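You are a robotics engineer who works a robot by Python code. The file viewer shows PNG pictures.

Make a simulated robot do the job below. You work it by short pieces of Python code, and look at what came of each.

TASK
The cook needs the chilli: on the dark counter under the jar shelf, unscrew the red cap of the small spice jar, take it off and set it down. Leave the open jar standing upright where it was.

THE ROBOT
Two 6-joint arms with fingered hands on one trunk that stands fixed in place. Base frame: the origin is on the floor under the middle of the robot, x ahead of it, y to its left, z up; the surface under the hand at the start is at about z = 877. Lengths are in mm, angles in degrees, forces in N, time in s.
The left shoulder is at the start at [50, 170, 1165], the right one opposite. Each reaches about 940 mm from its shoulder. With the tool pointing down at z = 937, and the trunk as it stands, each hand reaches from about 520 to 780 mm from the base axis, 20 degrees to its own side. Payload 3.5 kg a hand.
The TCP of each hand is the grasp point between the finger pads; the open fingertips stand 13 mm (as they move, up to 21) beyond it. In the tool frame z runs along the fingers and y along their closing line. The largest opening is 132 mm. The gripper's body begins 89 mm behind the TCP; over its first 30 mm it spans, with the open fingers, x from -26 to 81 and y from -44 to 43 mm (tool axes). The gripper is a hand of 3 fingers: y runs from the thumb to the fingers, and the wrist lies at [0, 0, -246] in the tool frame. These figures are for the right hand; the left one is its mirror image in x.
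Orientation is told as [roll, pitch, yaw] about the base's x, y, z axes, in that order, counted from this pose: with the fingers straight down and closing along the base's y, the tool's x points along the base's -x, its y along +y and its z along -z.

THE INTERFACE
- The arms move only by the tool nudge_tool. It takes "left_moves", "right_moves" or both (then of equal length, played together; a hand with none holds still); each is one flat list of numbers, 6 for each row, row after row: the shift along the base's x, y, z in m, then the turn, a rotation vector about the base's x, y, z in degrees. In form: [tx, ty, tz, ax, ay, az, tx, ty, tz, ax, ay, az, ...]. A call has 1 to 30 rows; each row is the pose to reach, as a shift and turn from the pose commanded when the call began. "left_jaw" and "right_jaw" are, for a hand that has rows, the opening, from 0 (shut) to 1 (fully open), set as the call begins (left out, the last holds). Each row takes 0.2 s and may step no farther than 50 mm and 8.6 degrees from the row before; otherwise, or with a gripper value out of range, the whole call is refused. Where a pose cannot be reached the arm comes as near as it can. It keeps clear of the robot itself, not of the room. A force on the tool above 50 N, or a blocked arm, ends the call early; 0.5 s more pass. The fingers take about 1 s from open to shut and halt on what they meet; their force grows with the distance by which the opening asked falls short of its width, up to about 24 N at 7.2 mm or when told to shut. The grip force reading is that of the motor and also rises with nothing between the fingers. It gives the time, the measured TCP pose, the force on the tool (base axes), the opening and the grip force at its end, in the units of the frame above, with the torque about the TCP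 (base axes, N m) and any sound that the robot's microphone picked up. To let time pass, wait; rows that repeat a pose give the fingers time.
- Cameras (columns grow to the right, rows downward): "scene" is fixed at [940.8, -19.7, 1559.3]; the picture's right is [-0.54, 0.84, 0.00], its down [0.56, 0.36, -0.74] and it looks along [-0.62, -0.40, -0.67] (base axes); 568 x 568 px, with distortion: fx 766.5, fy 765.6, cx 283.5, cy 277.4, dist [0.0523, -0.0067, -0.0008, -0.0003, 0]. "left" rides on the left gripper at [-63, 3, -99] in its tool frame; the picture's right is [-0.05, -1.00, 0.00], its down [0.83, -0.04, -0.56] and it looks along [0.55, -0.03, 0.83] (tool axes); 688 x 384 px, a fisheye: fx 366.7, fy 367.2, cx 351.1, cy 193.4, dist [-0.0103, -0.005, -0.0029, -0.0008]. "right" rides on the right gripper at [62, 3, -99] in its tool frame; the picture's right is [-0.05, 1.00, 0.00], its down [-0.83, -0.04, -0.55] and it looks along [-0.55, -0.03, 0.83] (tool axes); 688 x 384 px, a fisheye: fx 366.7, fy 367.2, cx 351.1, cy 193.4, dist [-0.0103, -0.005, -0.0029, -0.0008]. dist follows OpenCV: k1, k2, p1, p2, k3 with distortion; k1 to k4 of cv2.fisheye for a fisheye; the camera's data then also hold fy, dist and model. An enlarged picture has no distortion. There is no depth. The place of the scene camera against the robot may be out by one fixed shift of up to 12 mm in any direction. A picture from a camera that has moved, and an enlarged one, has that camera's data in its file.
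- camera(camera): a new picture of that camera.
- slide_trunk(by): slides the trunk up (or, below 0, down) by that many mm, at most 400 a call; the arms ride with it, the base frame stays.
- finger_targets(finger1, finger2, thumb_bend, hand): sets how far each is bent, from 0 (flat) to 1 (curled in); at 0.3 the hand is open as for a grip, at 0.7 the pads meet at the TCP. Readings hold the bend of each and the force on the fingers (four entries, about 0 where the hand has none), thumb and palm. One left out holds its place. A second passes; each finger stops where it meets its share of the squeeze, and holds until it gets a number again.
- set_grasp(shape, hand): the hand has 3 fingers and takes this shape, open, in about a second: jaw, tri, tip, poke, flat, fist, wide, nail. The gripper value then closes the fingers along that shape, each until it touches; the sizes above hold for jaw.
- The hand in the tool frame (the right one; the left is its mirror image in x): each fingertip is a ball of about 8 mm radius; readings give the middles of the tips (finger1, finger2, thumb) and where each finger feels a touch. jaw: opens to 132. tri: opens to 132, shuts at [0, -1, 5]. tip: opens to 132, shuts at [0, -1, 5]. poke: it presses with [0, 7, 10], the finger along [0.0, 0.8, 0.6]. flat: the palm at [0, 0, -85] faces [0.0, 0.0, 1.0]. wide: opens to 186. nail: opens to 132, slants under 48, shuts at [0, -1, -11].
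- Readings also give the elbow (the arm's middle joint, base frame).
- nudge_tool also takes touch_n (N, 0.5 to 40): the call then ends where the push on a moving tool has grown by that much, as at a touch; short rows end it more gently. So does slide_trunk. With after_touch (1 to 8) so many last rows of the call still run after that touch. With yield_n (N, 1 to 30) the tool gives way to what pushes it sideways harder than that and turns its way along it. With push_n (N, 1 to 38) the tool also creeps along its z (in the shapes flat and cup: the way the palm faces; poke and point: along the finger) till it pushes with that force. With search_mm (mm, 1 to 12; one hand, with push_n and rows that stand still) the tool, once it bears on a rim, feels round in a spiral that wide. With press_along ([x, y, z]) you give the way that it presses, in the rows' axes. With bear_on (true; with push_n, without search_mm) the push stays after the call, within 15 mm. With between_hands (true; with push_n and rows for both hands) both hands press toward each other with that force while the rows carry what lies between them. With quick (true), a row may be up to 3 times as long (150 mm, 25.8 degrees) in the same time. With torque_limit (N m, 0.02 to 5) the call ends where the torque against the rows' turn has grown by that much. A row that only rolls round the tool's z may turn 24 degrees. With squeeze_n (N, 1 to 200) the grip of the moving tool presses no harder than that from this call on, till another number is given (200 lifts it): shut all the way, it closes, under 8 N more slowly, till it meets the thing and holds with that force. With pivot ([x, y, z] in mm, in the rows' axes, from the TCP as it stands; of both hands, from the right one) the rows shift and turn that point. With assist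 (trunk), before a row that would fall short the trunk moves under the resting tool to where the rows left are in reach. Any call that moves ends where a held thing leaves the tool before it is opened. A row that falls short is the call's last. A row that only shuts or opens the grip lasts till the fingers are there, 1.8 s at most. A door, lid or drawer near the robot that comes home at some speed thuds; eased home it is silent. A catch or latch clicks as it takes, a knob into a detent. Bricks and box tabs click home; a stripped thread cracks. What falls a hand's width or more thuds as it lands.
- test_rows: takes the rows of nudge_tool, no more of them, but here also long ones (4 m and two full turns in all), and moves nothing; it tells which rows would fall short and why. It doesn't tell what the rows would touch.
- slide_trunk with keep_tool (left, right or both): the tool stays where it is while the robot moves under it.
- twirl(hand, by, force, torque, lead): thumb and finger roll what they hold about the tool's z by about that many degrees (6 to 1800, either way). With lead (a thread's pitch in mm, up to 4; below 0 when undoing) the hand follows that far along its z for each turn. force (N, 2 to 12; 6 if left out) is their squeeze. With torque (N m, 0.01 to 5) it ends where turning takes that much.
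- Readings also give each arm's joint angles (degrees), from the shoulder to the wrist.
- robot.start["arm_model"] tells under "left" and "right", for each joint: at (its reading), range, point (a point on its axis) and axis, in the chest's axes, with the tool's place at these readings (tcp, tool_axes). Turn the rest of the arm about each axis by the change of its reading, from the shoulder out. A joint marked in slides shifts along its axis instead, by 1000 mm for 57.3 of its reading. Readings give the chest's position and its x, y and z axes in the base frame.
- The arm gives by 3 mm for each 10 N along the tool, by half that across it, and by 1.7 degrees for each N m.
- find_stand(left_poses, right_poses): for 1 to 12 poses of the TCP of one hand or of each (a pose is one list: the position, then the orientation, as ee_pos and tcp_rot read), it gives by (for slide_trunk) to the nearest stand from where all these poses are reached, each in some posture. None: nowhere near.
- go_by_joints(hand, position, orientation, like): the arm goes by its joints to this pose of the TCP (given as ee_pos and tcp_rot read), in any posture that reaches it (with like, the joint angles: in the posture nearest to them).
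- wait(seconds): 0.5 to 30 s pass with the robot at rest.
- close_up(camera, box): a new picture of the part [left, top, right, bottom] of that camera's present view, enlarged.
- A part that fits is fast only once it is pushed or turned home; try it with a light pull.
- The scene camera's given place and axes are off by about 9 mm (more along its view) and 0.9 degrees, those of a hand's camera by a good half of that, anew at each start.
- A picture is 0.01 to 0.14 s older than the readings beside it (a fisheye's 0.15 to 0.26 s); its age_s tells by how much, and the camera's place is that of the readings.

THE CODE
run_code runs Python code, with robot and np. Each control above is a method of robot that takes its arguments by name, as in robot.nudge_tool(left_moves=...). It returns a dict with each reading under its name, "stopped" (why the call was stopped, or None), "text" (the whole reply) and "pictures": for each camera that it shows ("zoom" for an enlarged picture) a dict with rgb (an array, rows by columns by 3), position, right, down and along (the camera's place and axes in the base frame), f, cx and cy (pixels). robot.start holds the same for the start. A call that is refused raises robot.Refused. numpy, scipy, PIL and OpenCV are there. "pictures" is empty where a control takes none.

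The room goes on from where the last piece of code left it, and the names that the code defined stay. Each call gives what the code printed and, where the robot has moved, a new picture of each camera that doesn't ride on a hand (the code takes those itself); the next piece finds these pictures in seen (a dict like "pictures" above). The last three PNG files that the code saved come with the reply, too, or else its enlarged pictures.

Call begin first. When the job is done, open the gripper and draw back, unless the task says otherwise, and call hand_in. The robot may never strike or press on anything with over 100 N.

Request:
begin()

```text
The code runs in /workdir/runs/start0.
clock: 0.0
left_ee_pos: [583.5, -62.8, 1096.9]
left_tcp_rot: [0.1, 0.0, 0.0]
left_contact_force: [0.3, -0.7, -0.3]
left_moment: [0.0, 0.0, -0.01]
left_opening: 131.8
left_grasp_force: 0.0
left_shape: jaw
left_bend: [0.3, 0.3, 0.3]
left_finger forces: [0.0, 0.0, 0.0, 0.0, 0.0, 0.0]
left_fingertips: [[-11.9, 73.9, 4.9], [11.4, 74.0, 5.3], [0.0, -75.2, 4.2]]
left_joint angles: [-23.5, 107.1, 0.0, 10.9, 0.0, -107.1, 113.5]
left_elbow: [495.4, -22.6, 1316.1]
right_ee_pos: [363.5, -563.9, 1096.3]
right_tcp_rot: [0.0, -0.2, -0.1]
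right_contact_force: [-0.7, -0.5, 0.0]
right_moment: [0.03, -0.04, -0.02]
right_opening: 131.9
right_grasp_force: 0.0
right_shape: jaw
right_bend: [0.3, 0.3, 0.3]
right_finger forces: [0.1, 0.1, 0.0, 0.0, 0.1, 0.0]
right_fingertips: [[12.0, 74.3, 4.4], [-11.7, 74.5, 4.8], [-0.4, -74.8, 4.3]]
right_joint angles: [51.4, 109.6, 0.0, 6.5, 0.0, -109.6, -141.4]
right_elbow: [304.2, -491.2, 1309.6]
trunk travel left (down, up): [-650.0, 60.0]
chest position: [0.3, -1.3, 1164.6]
chest axes: [[1.0, 0.0002, 0.0], [-0.0002, 1.0, 0.0007], [0.0, -0.0007, 1.0]]
at 0 s; pictures: scene
```

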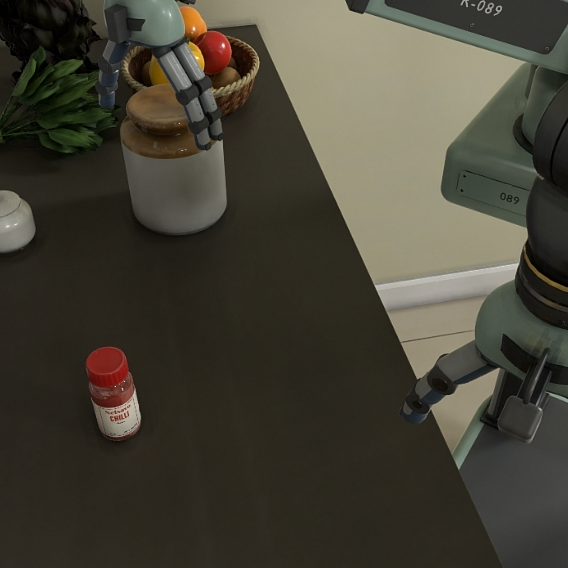

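```python
import numpy as np, json
from PIL import Image
print(robot.start.keys())
print(json.dumps(robot.start['arm_model'], default=lambda o:o.tolist()))
for k,v in robot.start['pictures'].items():
    print(k,{a:b for a,b in v.items() if a!='rgb'})
for c in ['left','right']:
    r=robot.camera(camera=c)
    p=r['pictures'][c]
    print({a:b for a,b in p.items() if a!='rgb'})
    Image.fromarray(p['rgb']).save(c+'.png')
r=robot.close_up(camera='scene',box=[55,330,175,450])
p=r['pictures']['zoom'];Image.fromarray(p['rgb']).save('z.png')
print({a:b for a,b in p.items() if a!='rgb'}, p['rgb'].shape)
```

```text
dict_keys(['stopped', 'text', 'clock', 'left_ee_pos', 'left_tcp_rot', 'left_contact_force', 'left_moment', 'left_opening', 'left_grasp_force', 'left_shape', 'left_bend', 'left_finger forces', 'left_fingertips', 'left_joint angles', 'left_elbow', 'right_ee_pos', 'right_tcp_rot', 'right_contact_force', 'right_moment', 'right_opening', 'right_grasp_force', 'right_shape', 'right_bend', 'right_finger forces', 'right_fingertips', 'right_joint angles', 'right_elbow', 'trunk travel left (down, up)', 'chest position', 'chest axes', 'pictures', 'arm_model'])
{"left": {"at": [-23.48, 107.07, 0.0, 10.88, 0.0, -107.07, 113.49], "range": [[-107.0, 107.0], [38.0, 138.0], [0.0, 0.0], [0.0, 16.0], [-164.0, 164.0], [-115.0, 115.0], [-172.0, 172.0]], "point": [[50.0, 170.7, -129.4], [50.0, 170.8, 0.6], [313.1, 56.6, 88.7], [497.1, -23.3, 150.4], [497.1, -23.3, 150.4], [584.7, -61.4, 179.7], [584.7, -61.4, 114.7]], "axis": [[0.0, 0.0007, 1.0], [-0.3985, -0.9172, 0.0007], [0.0, 0.0, 0.0], [0.8768, -0.3807, 0.2938], [-0.8768, 0.3807, -0.2938], [-0.3985, -0.9172, 0.0006], [0.0, 0.0007, 1.0]], "slides": [false, false, false, true, false, false, false], "tcp": [584.7, -61.5, -66.6], "tool_axes":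 [[-1.0, -0.0002, 0.0], [-0.0002, 1.0, -0.0007], [0.0, -0.0007, -1.0]]}, "right": {"at": [51.43, 109.63, 0.0, 6.46, 0.04, -109.6, -141.4], "range": [[-107.0, 107.0], [38.0, 138.0], [0.0, 0.0], [0.0, 16.0], [-164.0, 164.0], [-115.0, 115.0], [-172.0, 172.0]], "point": [[50.0, -169.3, -129.2], [50.0, -169.2, 0.8], [226.2, -390.0, 101.8], [304.2, -487.8, 146.4], [304.2, -487.8, 146.4], [362.9, -561.4, 180.1], [363.0, -561.5, 115.1]], "axis": [[0.0, -0.0007, -1.0], [-0.7818, -0.6235, 0.0005], [0.0, 0.0, 0.0], [0.5873, -0.7362, 0.3364], [0.5873, -0.7362, 0.3364], [-0.7817, -0.6237, -0.0002], [0.0009, -0.0008, -1.0]], "slides": [false, false, false, true, false, false, false], "tcp": [363.2, -561.6, -66.3], "tool_axes": [[-1.0, 0.0003, -0.0009], [0.0003, 1.0, -0.0008], [0.0009, -0.0008, -1.0]]}}
scene {'position': array([ 940.8,  -19.7, 1559.3]), 'right': array([-0.5421,  0.8403,  0.    ]), 'down': array([ 0.563 ,  0.3631, -0.7424]), 'along': array([-0.6239, -0.4024, -0.6699]), 'f': 766.5, 'cx': 283.5, 'cy': 277.4, 'fy': 765.6, 'dist': array([ 0.0523, -0.0067, -0.0008, -0.0003,  0.    ]), 'model': 'radial', 'age_s': 0.031}
right {'position': array([ 300. , -561.7, 1195.9]), 'right': array([ 5.260e-02,  9.986e-01, -8.000e-04]), 'down': array([ 0.8296, -0.0433,  0.5567]), 'along': array([ 0.556 , -0.0299, -0.8306]), 'f': 366.7, 'cx': 351.1, 'cy': 193.4, 'fy': 367.2, 'dist': array([-0.0103, -0.005 , -0.0029, -0.0008]), 'model': 'fisheye', 'age_s': 0.195}
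left {'position': array([ 647.5,  -59.5, 1194.8]), 'right': array([ 0.0532, -0.9986, -0.001 ]), 'down': array([-0.831 , -0.0449,  0.5545]), 'along': array([-0.5537, -0.0286, -0.8322]), 'f': 366.7, 'cx': 351.1, 'cy': 193.4, 'fy': 367.2, 'dist': array([-0.0103, -0.005 , -0.0029, -0.0008]), 'model': 'fisheye', 'age_s': 0.195}
{'position': array([ 647.5,  -59.5, 1194.8]), 'right': array([ 0.0532, -0.9986, -0.001 ]), 'down': array([-0.831 , -0.0449,  0.5545]), 'along': array([-0.5537, -0.0286, -0.8322]), 'f': 366.7, 'cx': 351.1, 'cy': 193.4, 'fy': 367.2, 'dist': array([-0.0103, -0.005 , -0.0029, -0.0008]), 'model': 'fisheye', 'age_s': 0.195}
{'position': array([ 300. , -561.7, 1195.9]), 'right': array([ 5.260e-02,  9.986e-01, -8.000e-04]), 'down': array([ 0.8296, -0.0433,  0.5567]), 'along': array([ 0.556 , -0.0299, -0.8306]), 'f': 366.7, 'cx': 351.1, 'cy': 193.4, 'fy': 367.2, 'dist': array([-0.0103, -0.005 , -0.0029, -0.0008]), 'model': 'fisheye', 'age_s': 0.195}
{'position': array([ 940.8,  -19.7, 1559.3]), 'right': array([-0.5421,  0.8403,  0.    ]), 'down': array([ 0.563 ,  0.3631, -0.7424]), 'along': array([-0.6239, -0.4024, -0.6699]), 'f': 3634.0, 'cx': 1079.3, 'cy': -248.9, 'age_s': 0.031} (568, 568, 3)
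at 0 s; pictures: left.png, right.png, z.png
```

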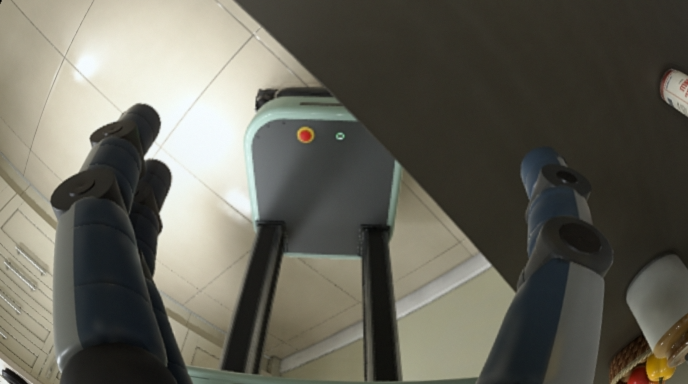

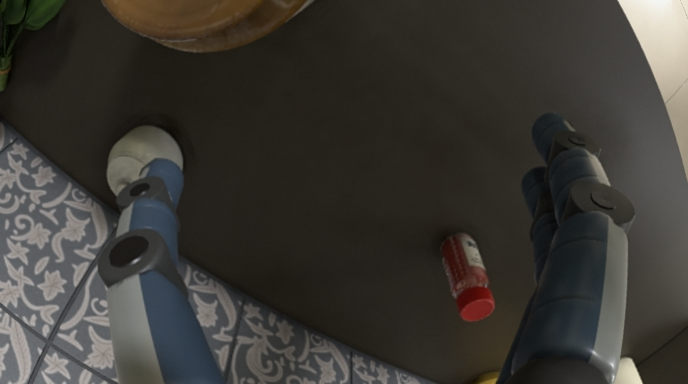

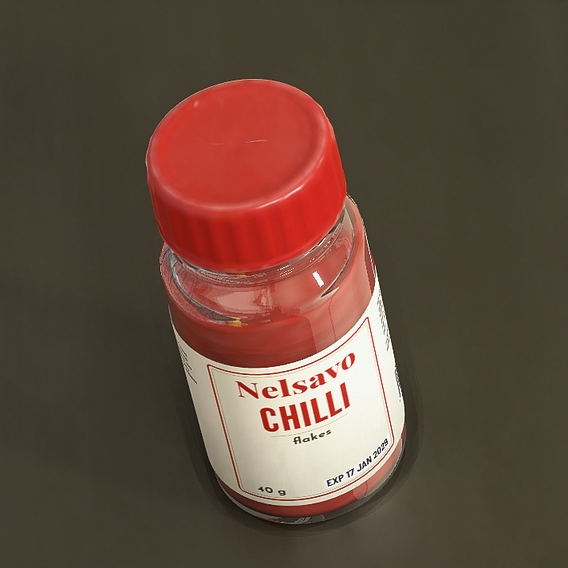

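```python
import cv2
from scipy.spatial.transform import Rotation as Rot
def ray(p,u,v):
    f=p['f'];fy=p.get('fy',f)
    K=np.array([[f,0,p['cx']],[0,fy,p['cy']],[0,0,1.]])
    pt=np.array([[[u,v]]],float)
    m=p.get('model')
    if m=='fisheye': x,y=cv2.fisheye.undistortPoints(pt,K,np.array(p['dist'],float))[0,0]
    elif m=='radial': x,y=cv2.undistortPoints(pt,K,np.array(p['dist'],float))[0,0]
    else: x,y=(u-p['cx'])/f,(v-p['cy'])/fy
    d=x*np.array(p['right'])+y*np.array(p['down'])+np.array(p['along'])
    return np.array(p['position'],float),d/np.linalg.norm(d)
def onz(p,u,v,z):
    o,d=ray(p,u,v); return o+d*(z-o[2])/d[2]
def tri(rs):
    A=np.zeros((3,3));b=np.zeros(3)
    for o,d in rs:
        M=np.eye(3)-np.outer(d,d);A+=M;b+=M@o
    x=np.linalg.solve(A,b)
    return x,[float(np.linalg.norm((np.eye(3)-np.outer(d,d))@(x-o))) for o,d in rs]
def proj(p,X):
    X=np.atleast_2d(np.array(X,float))-np.array(p['position'])
    C=np.stack([X@p['right'],X@p['down'],X@p['along']],1)
    f=p['f'];fy=p.get('fy',f)
    K=np.array([[f,0,p['cx']],[0,fy,p['cy']],[0,0,1.]])
    m=p.get('model')
    if m=='fisheye': return cv2.fisheye.projectPoints(C[None],np.zeros(3),np.zeros(3),K,np.array(p['dist'],float))[0][0]
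    D=np.array(p['dist'],float) if m=='radial' else np.zeros(5)
    return cv2.projectPoints(C,np.zeros(3),np.zeros(3),K,D)[0][:,0]
S0=robot.start['pictures']['scene']
Z0=p
R0=robot.camera(camera='right')['pictures']['right']
L0=robot.camera(camera='left')['pictures']['left']
zr=robot.close_up(camera='right',box=[410,220,520,330])['pictures']['zoom'];Image.fromarray(zr['rgb']).save('zr.png');print(zr['rgb'].shape)
print(tri([ray(Z0,241,146),ray(R0,477,310)]))
for z in [877]:
    print('base',onz(Z0,310,460,z), onz(R0,457,247,z))
    print('edge',[onz(S0,*q,z) for q in [(255,25),(375,285),(500,565)]])
    print('edge L',[onz(L0,*q,z) for q in [(240,0),(400,160),(510,285)]])
    print('edge R',[onz(R0,*q,z) for q in [(620,0),(685,170)]])
    print('wall R',[onz(R0,*q,z) for q in [(0,125),(190,262),(330,337),(440,383)]])
    print('big jar',onz(S0,180,205,z),'sugar',onz(S0,8,235,z))
```

```text
(688, 688, 3)
(array([ 599.35189714, -450.55489194,  975.18230473]), [2.4054553470401765, 2.4054553470399878])
base [ 606.39016875 -446.35016682  877.        ] [ 597.92925179 -449.43553746  877.        ]
edge [array([-319.69223201, -902.92706304,  877.        ]), array([ 252.75042978, -320.46239736,  877.        ]), array([532.56949749, -43.01684687, 877.        ])]
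edge L [array([628.91974755,  34.9040469 , 877.        ]), array([ 478.28895393, -116.65676858,  877.        ]), array([ 294.83764095, -299.98705094,  877.        ])]
edge R [array([ 295.27810548, -292.42387197,  877.        ]), array([498.095031  , -92.36993189, 877.        ])]
wall R [array([  374.90646582, -1051.09420987,   877.        ]), array([ 610.97516786, -790.9516806 ,  877.        ]), array([ 775.94308511, -619.38081846,  877.        ]), array([ 964.8338056 , -423.96234108,  877.        ])]
big jar [ 253.78935719 -645.26145832  877.        ] sugar [ 440.48853145 -802.93829313  877.        ]
at 0 s; pictures: zr.png
```

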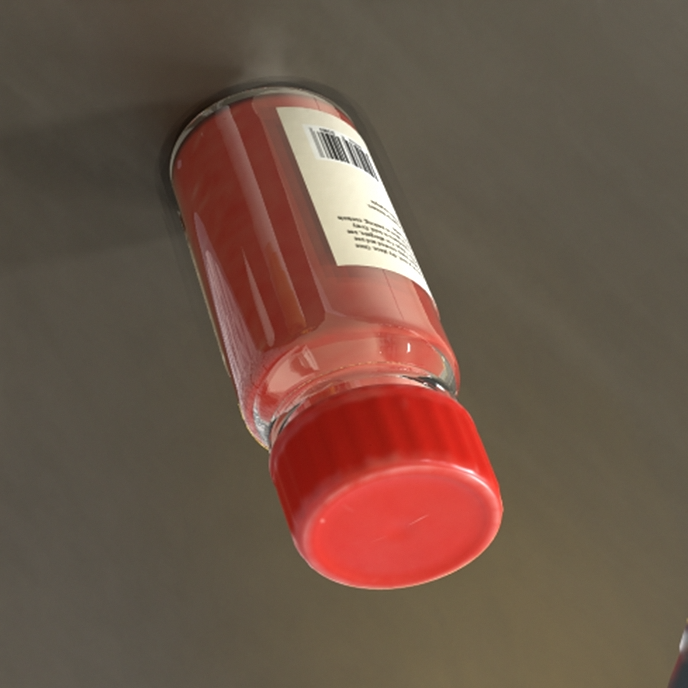

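```python
RB=np.diag([-1.,1,-1])
last=robot.start
def Rof(rpy): return Rot.from_euler('xyz',rpy,degrees=True).as_matrix()@RB
def rpyof(R): return Rot.from_matrix(R@RB.T).as_euler('xyz',degrees=True)
def pose(h): return np.array(last[h+'_ee_pos'],float),Rof(last[h+'_tcp_rot'])
def rows_to(h,pos=None,R=None,step=30,astep=7,n=None):
    p0,R0_=pose(h)
    dp=np.zeros(3) if pos is None else np.array(pos,float)-p0
    rv=np.zeros(3) if R is None else Rot.from_matrix(R@R0_.T).as_rotvec(degrees=True)
    if n is None: n=int(max(1,np.ceil(np.linalg.norm(dp)/step),np.ceil(np.linalg.norm(rv)/astep)))
    return [float(x) for i in range(1,n+1) for x in list(dp*i/n/1000)+list(rv*i/n)]
def show(r,hs=('left','right')):
    print('t',r.get('clock'),'stopped:',r['stopped'])
    for h in hs:
        print(' ',h,{k[len(h)+1:]:(np.array(v).tolist() if not isinstance(v,str) else v) for k,v in r.items() if k.startswith(h+'_')})
def call(name,hs=('left','right'),**kw):
    global last
    r=getattr(robot,name)(**kw); last=r; show(r,hs)
    ex=[l for l in r['text'].split('\n') if not l.startswith(('left_','right_','clock','chest','trunk travel'))]
    if ex: print('  ',ex)
    return r
def goto(h,pos=None,R=None,step=30,astep=7,n=None,**kw):
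    return call('nudge_tool',hs=(h,),**{h+'_moves':rows_to(h,pos,R,step,astep,n)},**kw)
def test(h,pos=None,R=None):
    print(robot.test_rows(**{h+'_moves':rows_to(h,pos,R)})['text'])
def cam(c,name=None):
    p=robot.camera(camera=c)['pictures'][c]; Image.fromarray(p['rgb']).save((name or c)+'.png'); return p
def zoom(c,box,name='z'):
    p=robot.close_up(camera=c,box=[int(b) for b in box])['pictures']['zoom']; Image.fromarray(p['rgb']).save(name+'.png'); return p
test('left',[520,-330,1150],Rof([0,-80,-48]))
test('left',[520,-330,1250],Rof([0,-115,-48]))
```

```text
every row is in reach
left fingertips at the last pose, as now bent (base frame): [[581.0, -285.0, 1162.0], [578.0, -282.0, 1138.0], [468.0, -383.0, 1150.0]]
left hand would fall short: row 11, 12, 13, 14, 15, 16, 17, 18 (row 11: joint 3 at its end (1 is at the shoulder); short by 15.0 mm and 6.0 degrees; another posture of the arm reaches the last pose; with assist the robot looks for a place from which the rows are in reach)
left fingertips at the last pose, as now bent (base frame): [[576.0, -280.0, 1264.0], [583.0, -287.0, 1242.0], [468.0, -382.0, 1252.0]]
at 0 s; pictures: scene
```

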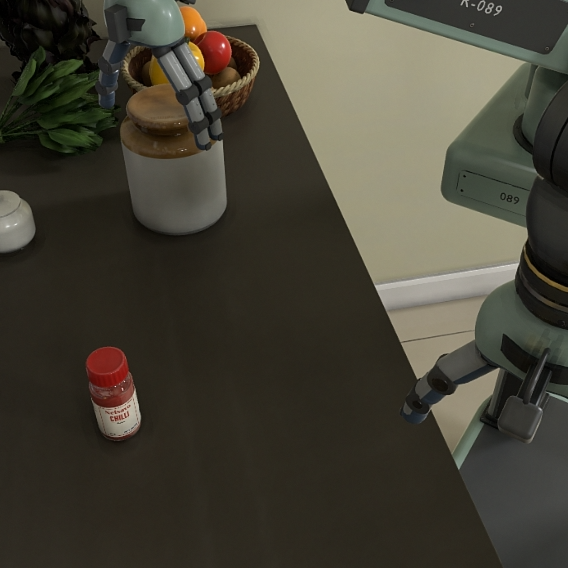

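```python
test('left',[565,-320,1200],Rof([0,-105,-45]))
goto('left',[565,-320,1200],Rof([0,-105,-45]))
L1=cam('left')
```

```text
left hand would fall short: row 14, 15, 16 (row 14: the arm can't take that pose from this posture; short by 5.0 mm and 2.0 degrees; another posture of the arm reaches the last pose; with assist the robot looks for a place from which the rows are in reach)
left fingertips at the last pose, as now bent (base frame): [[620.0, -269.0, 1214.0], [624.0, -273.0, 1190.0], [516.0, -375.0, 1202.0]]
t 3.8 stopped: None
  left {'ee_pos': [568.9, -284.3, 1185.1], 'tcp_rot': [-91.2, -84.9, 51.3], 'contact_force': [0.0, -0.7, 0.4], 'moment': [-0.01, -0.02, -0.02], 'opening': 131.8, 'grasp_force': 0.0, 'shape': 'jaw', 'bend': [0.3, 0.3, 0.3], 'finger forces': [0.0, 0.0, 0.0, 0.0, 0.0, 0.1], 'fingertips': [[-11.9, 73.9, 4.9], [11.4, 74.0, 5.3], [0.0, -75.2, 4.2]], 'joint angles': [-41.7, 92.6, 0.0, 1.3, -35.7, -3.1, 130.8], 'elbow': [305.4, -59.6, 1179.6]}
   ["left hand out of reach, approached as far as the arm can: row 14 (row 14: the arm can't take that pose from this posture; short by 5.0 mm and 2.0 degrees)", "left joints allow a turn about the tool's z of: [330.0, -50.0]"]
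at 4 s; pictures: scene, left.png
```

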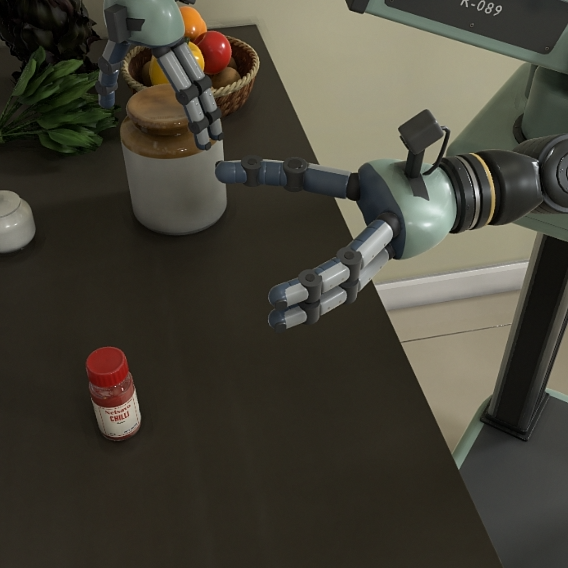

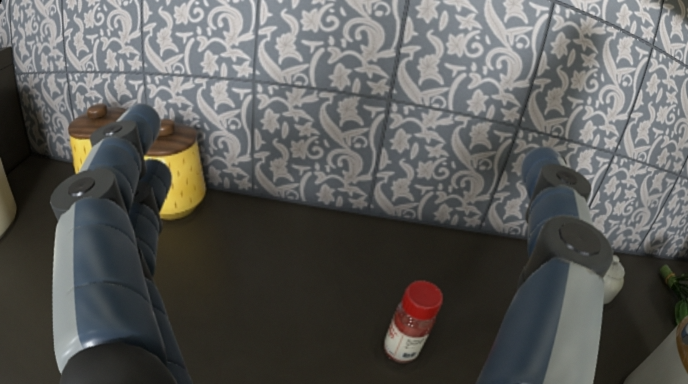

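```python
print(tri([ray(Z0,241,146),ray(R0,477,310),ray(L1,424,295)]))
test('left',[555,-280,1100],Rof([0,-75,-75]))
test('right',[500,-590,1150],Rof([0,-55,-43]))
```

```text
(array([ 604.13028306, -449.16426464,  977.18862118]), [2.6859413918793975, 5.9507020797559145, 6.104246044223307])
left hand would fall short: row 1, 2, 3, 4, 5, 6 (row 1: the arm can't take that pose from this posture; short by 14.0 mm and 6.0 degrees; another posture of the arm reaches the last pose; with assist the robot looks for a place from which the rows are in reach)
left fingertips at the last pose, as now bent (base frame): [[629.0, -267.0, 1111.0], [627.0, -261.0, 1088.0], [484.0, -301.0, 1100.0]]
every row is in reach
right fingertips at the last pose, as now bent (base frame): [[548.0, -532.0, 1139.0], [558.0, -542.0, 1158.0], [451.0, -645.0, 1149.0]]
at 4 s; pictures: scene
```

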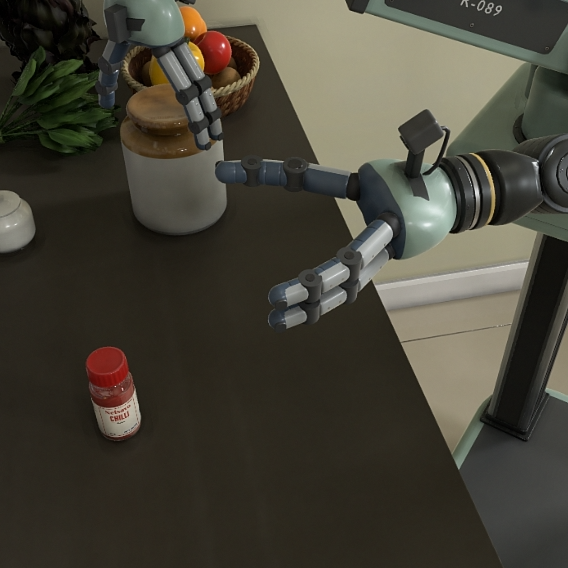

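```python
def path(h,wps,step=30,astep=7):
    p0,Ra=pose(h); out=[]; pp,Rp=p0,Ra
    for pos,R in wps:
        pos=pp if pos is None else np.array(pos,float); R=Rp if R is None else R
        rv=Rot.from_matrix(R@Rp.T).as_rotvec(degrees=True)
        n=int(max(1,np.ceil(np.linalg.norm(pos-pp)/step),np.ceil(np.linalg.norm(rv)/astep)))
        for i in range(1,n+1):
            q=pp+(pos-pp)*i/n; Ri=Rot.from_rotvec(rv*i/n,degrees=True).as_matrix()@Rp
            out+=list((q-p0)/1000)+list(Rot.from_matrix(Ri@Ra.T).as_rotvec(degrees=True))
        pp,Rp=pos,R
    return [float(x) for x in out]
rows=path('left',[([570,-270,1130],Rof([0,-65,-40])),([560,-280,1080],Rof([0,-65,-75]))],astep=5)
t=robot.test_rows(left_moves=rows)['text'];print(t,len(rows)/6)
if t.startswith('every'):
    call('nudge_tool',hs=('left',),left_moves=rows)
    goto('right',[500,-590,1150],Rof([0,-55,-43]))
    R1=cam('right');L2=cam('left')
```

```text
every row is in reach
left fingertips at the last pose, as now bent (base frame): [[634.0, -268.0, 1089.0], [632.0, -258.0, 1068.0], [489.0, -301.0, 1079.0]] 14.0
t 8.0 stopped: None
  left {'ee_pos': [560.6, -279.8, 1081.7], 'tcp_rot': [0.3, -64.8, -75.1], 'contact_force': [-0.3, 0.4, 0.8], 'moment': [0.03, 0.0, 0.0], 'opening': 131.8, 'grasp_force': 0.0, 'shape': 'jaw', 'bend': [0.3, 0.3, 0.3], 'finger forces': [0.0, 0.0, 0.0, 0.2, 0.0, 0.0], 'fingertips': [[-11.9, 73.9, 4.9], [11.4, 74.0, 5.3], [0.0, -75.2, 4.2]], 'joint angles': [-27.2, 92.4, 0.0, 5.1, 56.0, -53.7, 23.7], 'elbow': [411.6, -17.8, 1184.0]}
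   ["left joints allow a turn about the tool's z of: [190.0, -150.0]"]
t 11.2 stopped: None
  right {'ee_pos': [499.9, -588.7, 1152.0], 'tcp_rot': [-0.2, -54.7, -42.6], 'contact_force': [0.1, -0.7, -0.4], 'moment': [-0.01, 0.0, 0.01], 'opening': 131.9, 'grasp_force': 0.0, 'shape': 'jaw', 'bend': [0.3, 0.3, 0.3], 'finger forces': [0.0, 0.0, 0.0, 0.0, 0.0, 0.1], 'fingertips': [[12.0, 74.3, 4.4], [-11.7, 74.5, 4.8], [-0.4, -74.8, 4.3]], 'joint angles': [42.9, 107.4, 0.0, 0.7, 0.0, -52.8, -90.2], 'elbow': [282.3, -385.5, 1263.9]}
   ["right joints allow a turn about the tool's z of: [260.0, -80.0]"]
at 11 s; pictures: scene, right.png, left.png
```

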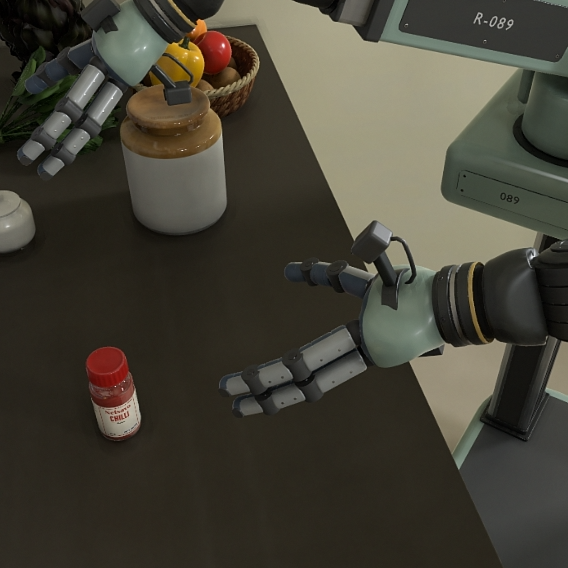

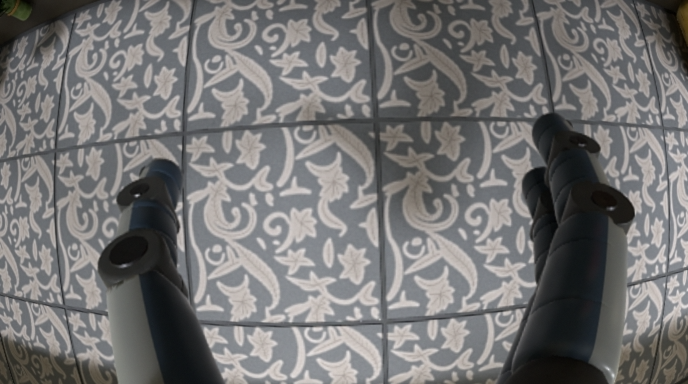

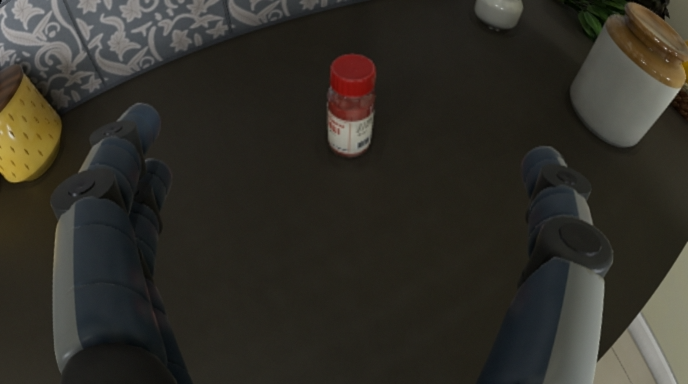

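```python
zl2=zoom('left',[290,45,410,165],'zl2')
test('right',[530,-620,1190],Rof([0,-78,-43]))
goto('right',[530,-620,1190],Rof([0,-78,-43]))
R2=cam('right')
```

```text
every row is in reach
right fingertips at the last pose, as now bent (base frame): [[582.0, -567.0, 1177.0], [586.0, -571.0, 1200.0], [481.0, -677.0, 1189.0]]
t 12.6 stopped: None
  right {'ee_pos': [530.3, -620.5, 1190.2], 'tcp_rot': [0.2, -77.9, -43.3], 'contact_force': [-0.1, -0.7, 0.2], 'moment': [-0.03, 0.0, 0.01], 'opening': 131.9, 'grasp_force': 0.0, 'shape': 'jaw', 'bend': [0.3, 0.3, 0.3], 'finger forces': [0.1, 0.0, 0.0, 0.0, 0.0, 0.0], 'fingertips': [[12.0, 74.3, 4.4], [-11.7, 74.5, 4.8], [-0.4, -74.8, 4.3]], 'joint angles': [43.1, 100.6, 0.0, 0.2, -0.1, -22.7, -89.9], 'elbow': [284.3, -384.8, 1223.3]}
   ["right joints allow a turn about the tool's z of: [260.0, -80.0]"]
at 13 s; pictures: scene, zl2.png, right.png
```

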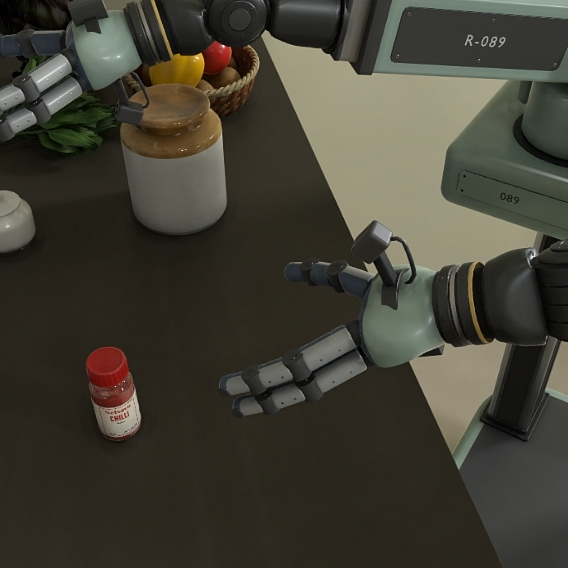

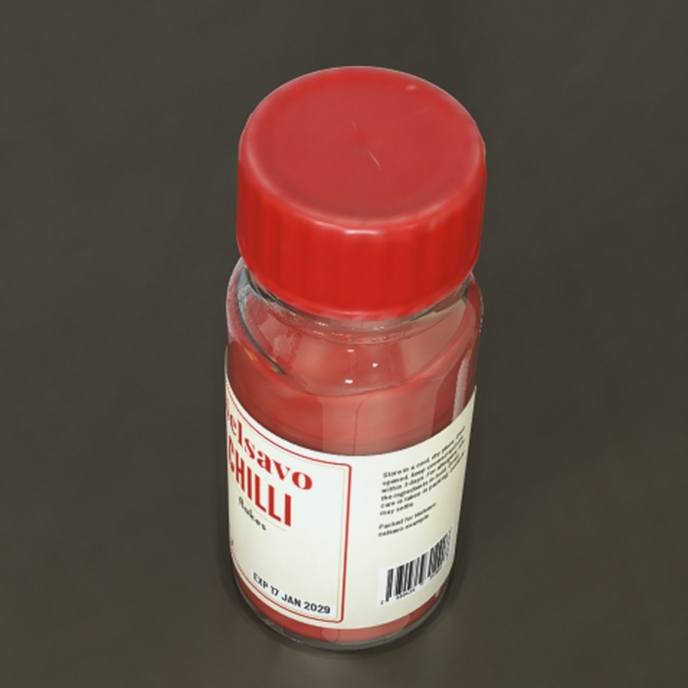

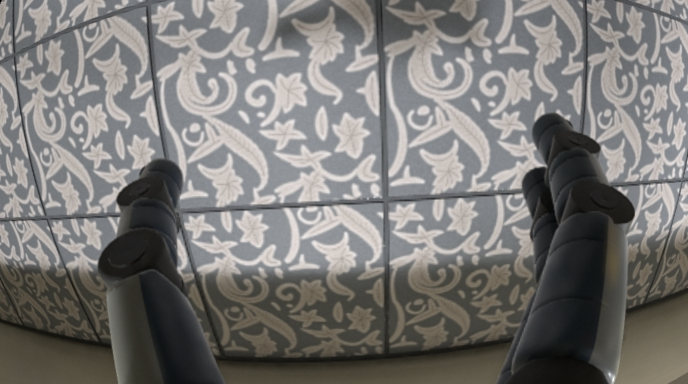

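```python
print(tri([ray(Z0,241,146),ray(zr,398,523),ray(zl2,362,145)]))
print(tri([ray(zr,398,523),ray(zl2,362,145)]))
rows=path('right',[([560,-540,1120],Rof([0,-30,-40])),([600,-450,1060],Rof([0,0,-30]))])
t=robot.test_rows(right_moves=rows)['text'];print(t,len(rows)/6)
if t.startswith('every'):
    call('nudge_tool',hs=('right',),right_moves=rows)
    R3=cam('right');L3=cam('left')
```

```text
(array([ 602.35669975, -450.20760929,  977.7724448 ]), [0.7938467538767014, 5.657259243411893, 5.3753758317398335])
(array([ 602.85015557, -449.96114446,  977.18931345]), [5.490951721515309, 5.490951721515186])
every row is in reach
right fingertips at the last pose, as now bent (base frame): [[626.0, -379.0, 1054.0], [647.0, -391.0, 1054.0], [562.0, -514.0, 1056.0]] 12.0
t 15.6 stopped: None
  right {'ee_pos': [599.5, -449.2, 1059.4], 'tcp_rot': [-0.2, -0.4, -30.0], 'contact_force': [-0.4, 1.0, -0.1], 'moment': [0.0, 0.02, 0.0], 'opening': 131.9, 'grasp_force': 0.1, 'shape': 'jaw', 'bend': [0.3, 0.3, 0.3], 'finger forces': [0.0, 0.0, 0.0, 0.1, 0.0, 0.0], 'fingertips': [[12.0, 74.3, 4.4], [-11.7, 74.5, 4.8], [-0.4, -74.8, 4.3]], 'joint angles': [26.8, 103.0, 0.0, 12.1, -0.3, -102.6, -86.8], 'elbow': [512.6, -405.0, 1284.5]}
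   ["right joints allow a turn about the tool's z of: [250.0, -80.0]"]
at 16 s; pictures: scene, right.png, left.png
```

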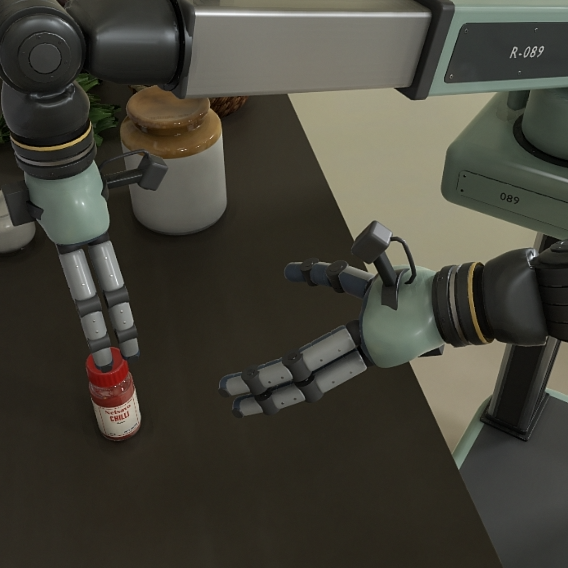

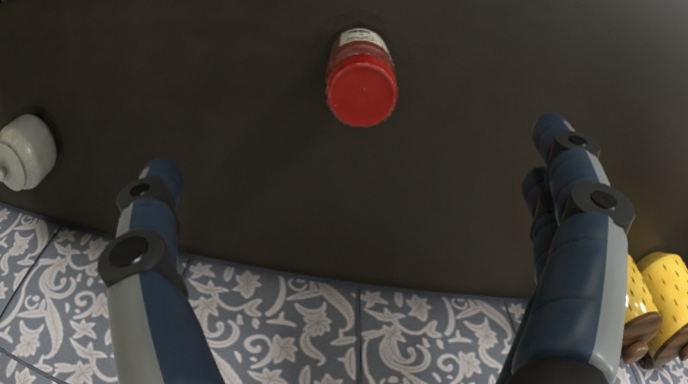

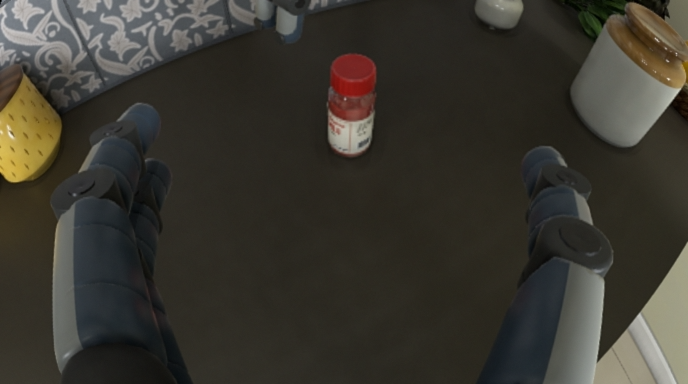

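```python
za=zoom('scene',[0,110,190,300],'za')
zb=zoom('scene',[340,210,530,400],'zb')
zr3=zoom('right',[300,15,420,135],'zr3')
```

```text
at 16 s; pictures: za.png, zb.png, zr3.png
```

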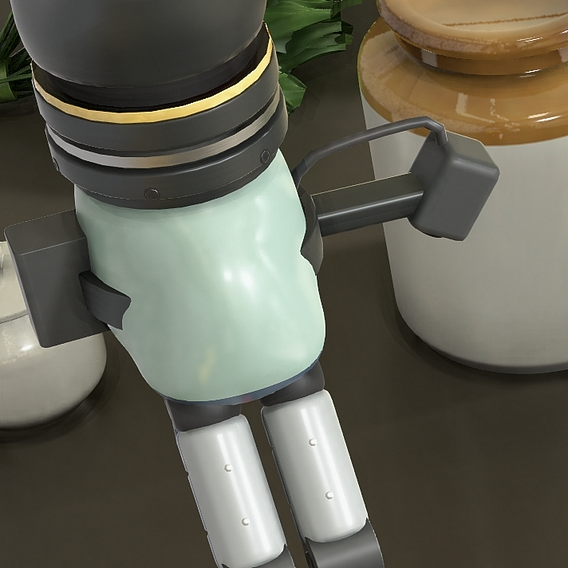

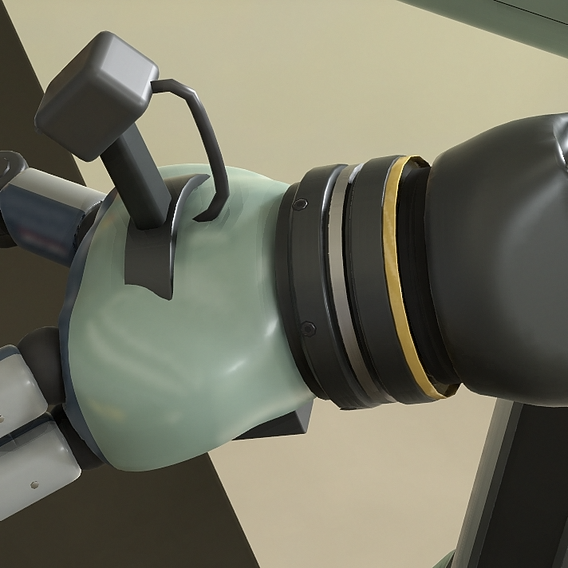

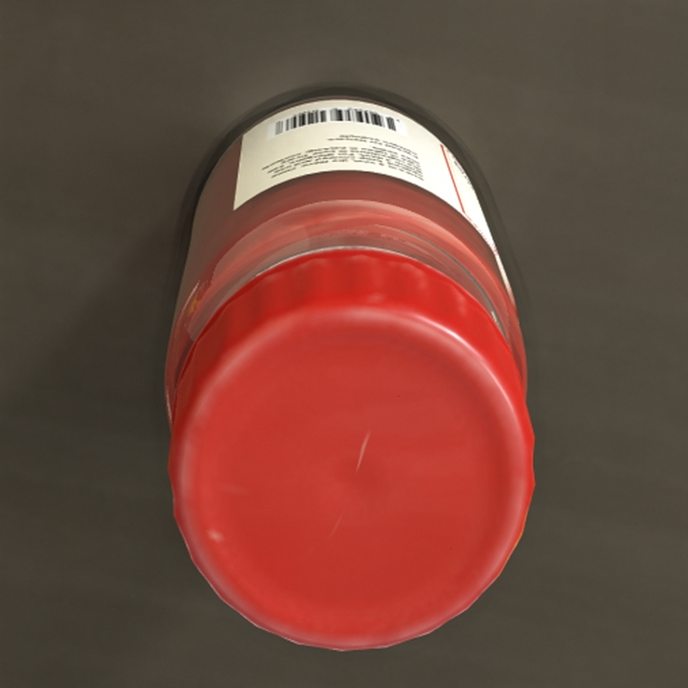

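```python
def intool(p,h,u,v,y):
    P,R=pose(h);o,d=ray(p,u,v);o=R.T@(o-P);d=R.T@d
    return (o+d*(y-o[1])/d[1]).round(1)
for nm,q,y in [('box low',(42,347),15),('box up',(12,255),15),('box root',(105,330),15),('cam',(498,175),12),('cam low',(462,240),12),('ring l',(48,150),0),('ring r',(285,130),0),('body r',(325,340),0),('body l',(140,380),0)]:
    print(nm,intool(za,'right',*q,y))
views=[(zr3,None)]
def capview(name):
    p=robot.camera(camera='right')['pictures']['right']
    c=proj(p,[601,-450,975])[0]
    return zoom('right',[c[0]-60,max(0,c[1]-70),c[0]+60,max(0,c[1]-70)+120],name)
goto('right',[600,-450,1060],Rof([0,0,-120]),astep=15)
zr4=capview('zr4')
goto('right',[600,-450,1060],Rof([0,0,-210]),astep=15)
zr5=capview('zr5')
```

```text
box low [ -51.9   15.  -119.2]
box up [ -52.8   15.  -149.6]
box root [ -35.2   15.  -119.1]
cam [  79.8   12.  -132.5]
cam low [  67.    12.  -114.1]
ring l [ -36.1    0.  -167.9]
ring r [  25.2    0.  -156.3]
body r [ 25.7   0.  -83.8]
body l [-28.    0.  -88.2]
t 17.6 stopped: None
  right {'ee_pos': [598.8, -449.2, 1061.0], 'tcp_rot': [-0.1, 0.1, -119.9], 'contact_force': [0.6, 0.1, 0.7], 'moment': [-0.02, -0.02, 0.03], 'opening': 131.9, 'grasp_force': 0.1, 'shape': 'jaw', 'bend': [0.3, 0.3, 0.3], 'finger forces': [0.0, 0.0, 0.0, 0.0, 0.1, 0.1], 'fingertips': [[12.0, 74.3, 4.4], [-11.7, 74.5, 4.8], [-0.4, -74.8, 4.3]], 'joint angles': [27.0, 103.0, 0.0, 12.2, 0.1, -103.1, 3.1], 'elbow': [511.4, -404.3, 1284.6]}
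   ["right joints allow a turn about the tool's z of: [170.0, -170.0]"]
t 19.6 stopped: None
  right {'ee_pos': [600.1, -450.0, 1059.5], 'tcp_rot': [0.0, 0.2, 150.0], 'contact_force': [0.7, 0.5, 0.4], 'moment': [-0.02, -0.04, -0.02], 'opening': 131.9, 'grasp_force': 0.1, 'shape': 'jaw', 'bend': [0.3, 0.3, 0.3], 'finger forces': [0.0, 0.0, 0.0, 0.1, 0.0, 0.0], 'fingertips': [[12.0, 74.3, 4.4], [-11.7, 74.5, 4.8], [-0.4, -74.8, 4.3]], 'joint angles': [27.0, 102.9, 0.0, 12.2, 0.0, -102.8, 93.1], 'elbow': [509.5, -405.0, 1284.3]}
   ["right joints allow a turn about the tool's z of: [70.0, -260.0]"]
at 20 s; pictures: scene, zr4.png, zr5.png
```

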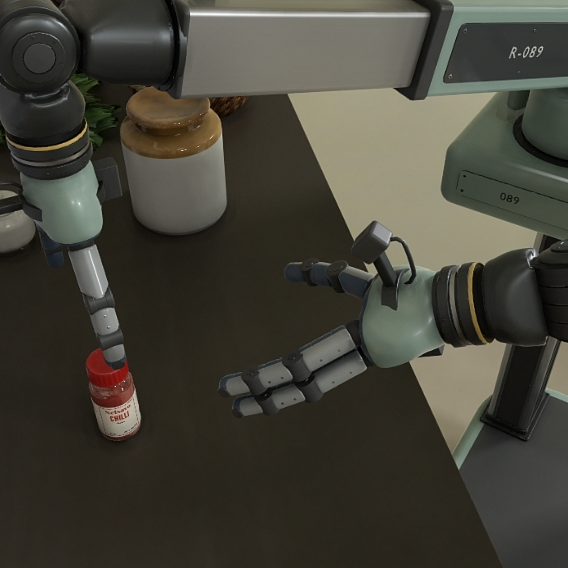

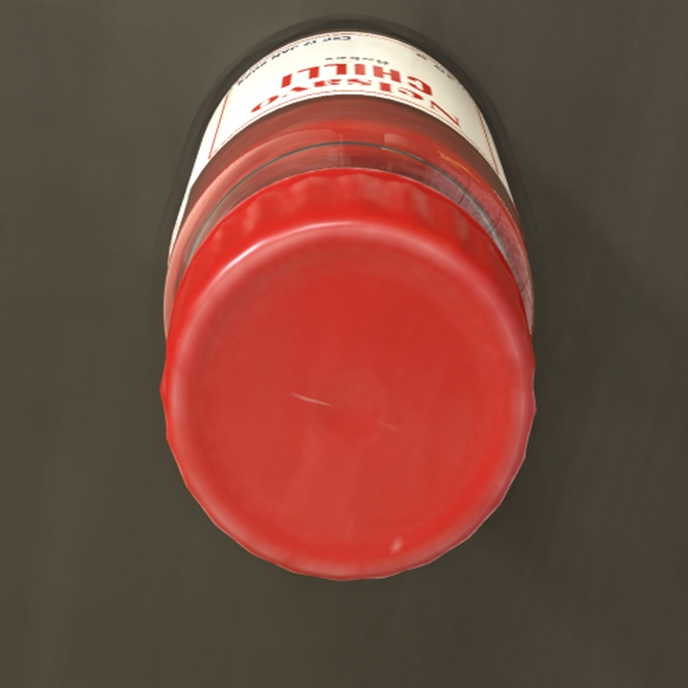

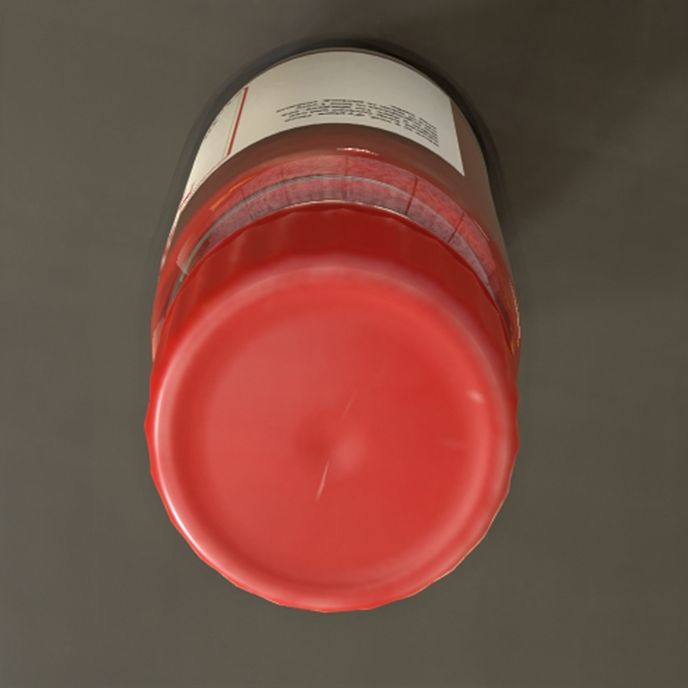

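```python
obs=[(zr3,352,478),(zr4,348,405),(zr5,332,440)]
print(tri([ray(*o) for o in obs]))
for z in [970,974,978]:
    print(z,[onz(*o,z)[:2].round(1) for o in obs], 'dia',np.linalg.norm(onz(zr5,145,430,z-3)-onz(zr5,519,440,z-3)))
def height(p,u,v,c,r):
    o,d=ray(p,u,v); a=d[:2]@d[:2]; b=2*d[:2]@(o[:2]-c); cc=(o[:2]-c)@(o[:2]-c)-r*r
    t=(-b-np.sqrt(b*b-4*a*cc))/(2*a); return (o+t*d).round(1)
c=onz(zl2,362,145,976)[:2];print(c)
print('cap dia',np.linalg.norm(onz(zl2,238,165,973)-onz(zl2,486,165,973)),'body',np.linalg.norm(onz(zl2,225,310,945)-onz(zl2,484,310,945)))
for nm,q,r in [('cap top edge',(360,228),19.5),('cap low',(358,318),19.5),('shoulder',(352,395),22),('label top',(348,455),22),('bottom',(340,650),21)]:
    print(nm,height(zl2,*q,c,r))
```

```text
(array([ 601.77757934, -447.03615233,  976.22372283]), [1.8838127627387284, 1.2716559343662979, 1.0886309096507505])
970 [array([ 603.7, -446.1]), array([ 601.3, -449.8]), array([ 599.2, -446.5])] dia 39.29865765054491
974 [array([ 602.5, -445.5]), array([ 602. , -448.8]), array([ 600.4, -447.3])] dia 38.48248615209119
978 [array([ 601.3, -444.8]), array([ 602.7, -447.7]), array([ 601.5, -448.1])] dia 37.66631465363756
[ 607.8059794  -457.84237716]
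cap dia 39.23507470233519 body 43.98269024051741
cap top edge [ 602.6 -439.   976.7]
cap low [ 602.1 -439.2  958.4]
shoulder [ 601.7 -436.7  943.7]
label top [ 601.7 -436.7  929.3]
bottom [ 601.2 -437.9  872. ]
at 20 s; pictures: none, as the robot has not moved
```

```python
J=np.array([601.6,-447.1])
RL=Rof([0,-77,-75]); dl=np.array([np.cos(np.radians(-75)),np.sin(np.radians(-75))])
goto('right',[*J,1070],Rof([0,0,-255]),astep=15,right_jaw=0.5)
rows=path('left',[([*(J-dl*90),980],RL),([*(J-dl*70),935],RL)],step=20,astep=5)
t=robot.test_rows(left_moves=rows)['text'];print(t,len(rows)/6)
if t.startswith('every'):
    call('nudge_tool',hs=('left',),left_moves=rows,left_jaw=0.6)
    L4=cam('left')
```

```text
Traceback (most recent call last):
  File "code12", line 4, in <module>
    goto('right',[*J,1070],Rof([0,0,-255]),astep=15,right_jaw=0.5)
    ~~~~^^^^^^^^^^^^^^^^^^^^^^^^^^^^^^^^^^^^^^^^^^^^^^^^^^^^^^^^^^
  File "code3", line 24, in goto
    return call('nudge_tool',hs=(h,),**{h+'_moves':rows_to(h,pos,R,step,astep,n)},**kw)
  File "code3", line 19, in call
    r=getattr(robot,name)(**kw); last=r; show(r,hs)
Refused: row 1 steps farther than a row can; nothing moved
at 20 s; pictures: scene
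```

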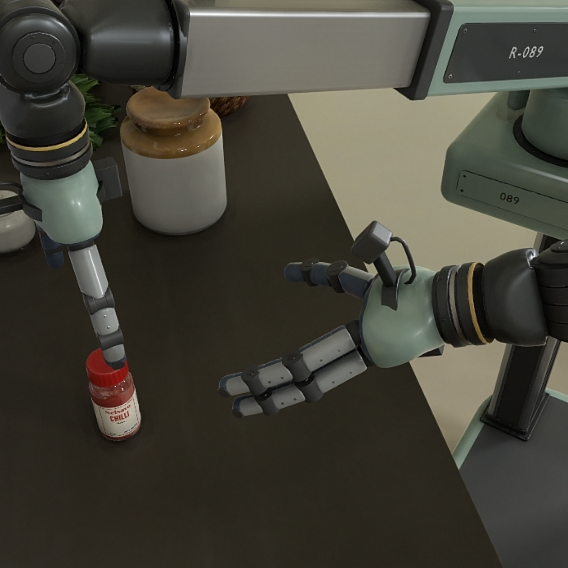

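```python
goto('right',[*J,1070],Rof([0,0,-255]),astep=8,right_jaw=0.5)
rows=path('left',[([*(J-dl*90),980],RL),([*(J-dl*70),935],RL)],step=20,astep=5)
t=robot.test_rows(left_moves=rows)['text'];print(t,len(rows)/6)
if t.startswith('every'):
    call('nudge_tool',hs=('left',),left_moves=rows,left_jaw=0.6)
    L4=cam('left')
```

```text
t 21.4 stopped: None
  right {'ee_pos': [603.7, -447.8, 1069.0], 'tcp_rot': [-0.1, -0.1, 105.0], 'contact_force': [-0.1, 0.1, 0.5], 'moment': [-0.02, 0.0, -0.03], 'opening': 64.1, 'grasp_force': 0.1, 'shape': 'jaw', 'bend': [0.51, 0.51, 0.5], 'finger forces': [0.0, 0.1, 0.0, 0.1, 0.1, 0.0], 'fingertips': [[11.8, 39.9, 4.5], [-12.5, 40.1, 4.5], [0.2, -42.3, 4.1]], 'joint angles': [26.7, 103.8, 0.0, 12.4, 0.1, -103.7, 138.4], 'elbow': [516.8, -402.8, 1292.6]}
   ["right joints allow a turn about the tool's z of: [30.0, -310.0]"]
every row is in reach
left fingertips at the last pose, as now bent (base frame): [[657.0, -367.0, 945.0], [655.0, -362.0, 922.0], [512.0, -402.0, 934.0]] 10.0
t 24.2 stopped: None
  left {'ee_pos': [583.1, -378.4, 934.1], 'tcp_rot': [-0.4, -77.3, -74.8], 'contact_force': [-0.3, 0.4, 0.5], 'moment': [0.02, -0.01, -0.04], 'opening': 77.8, 'grasp_force': 0.0, 'shape': 'jaw', 'bend': [0.46, 0.46, 0.47], 'finger forces': [0.1, 0.0, 0.0, 0.0, 0.0, 0.0], 'fingertips': [[-12.0, 46.5, 5.5], [11.8, 47.4, 5.5], [0.1, -49.0, 3.8]], 'joint angles': [-33.8, 72.8, 0.0, 10.0, 90.4, -40.2, -11.5], 'elbow': [441.2, -94.8, 1015.5]}
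   ["left joints allow a turn about the tool's z of: [160.0, -180.0]"]
at 24 s; pictures: scene, left.png
```

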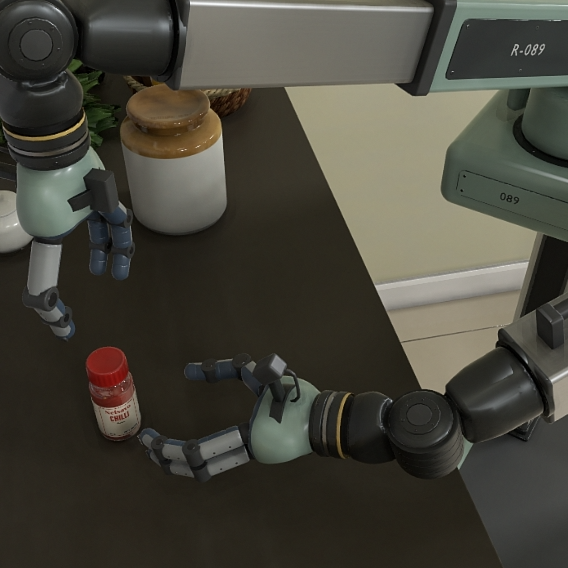

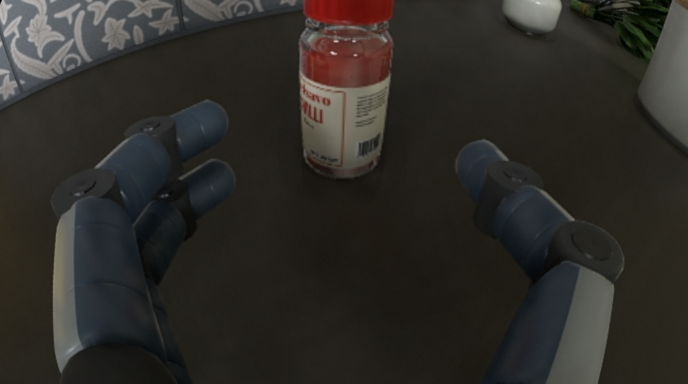

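```python
P,R=pose('left')
tips=[P+R@np.array(t) for t in last['left_fingertips']]
print(proj(L4,tips).round(1))
print(proj(L4,[[*J,z] for z in (877,920,958)]).round(1))
goto('left',[*(J-dl*35),920],RL,step=12,touch_n=5)
L5=cam('left')
```

```text
[[211.1 137.3]
 [218.1 197.2]
 [491.7 183.9]]
[[346.7 165.4]
 [350.6 100.7]
 [355.   28.7]]
t 26.2 stopped: None
  left {'ee_pos': [592.8, -412.4, 920.1], 'tcp_rot': [-0.3, -77.1, -74.8], 'contact_force': [0.8, 0.7, 0.1], 'moment': [0.05, 0.0, 0.01], 'opening': 77.8, 'grasp_force': 0.0, 'shape': 'jaw', 'bend': [0.46, 0.46, 0.47], 'finger forces': [0.0, 0.0, 0.0, 0.1, 0.0, 0.1], 'fingertips': [[-12.0, 46.5, 5.5], [11.8, 47.4, 5.5], [0.1, -49.0, 3.8]], 'joint angles': [-36.1, 72.4, 0.0, 11.7, 91.6, -38.0, -12.2], 'elbow': [454.9, -125.4, 1007.7]}
   ["left joints allow a turn about the tool's z of: [160.0, -180.0]"]
at 26 s; pictures: scene, left.png
```

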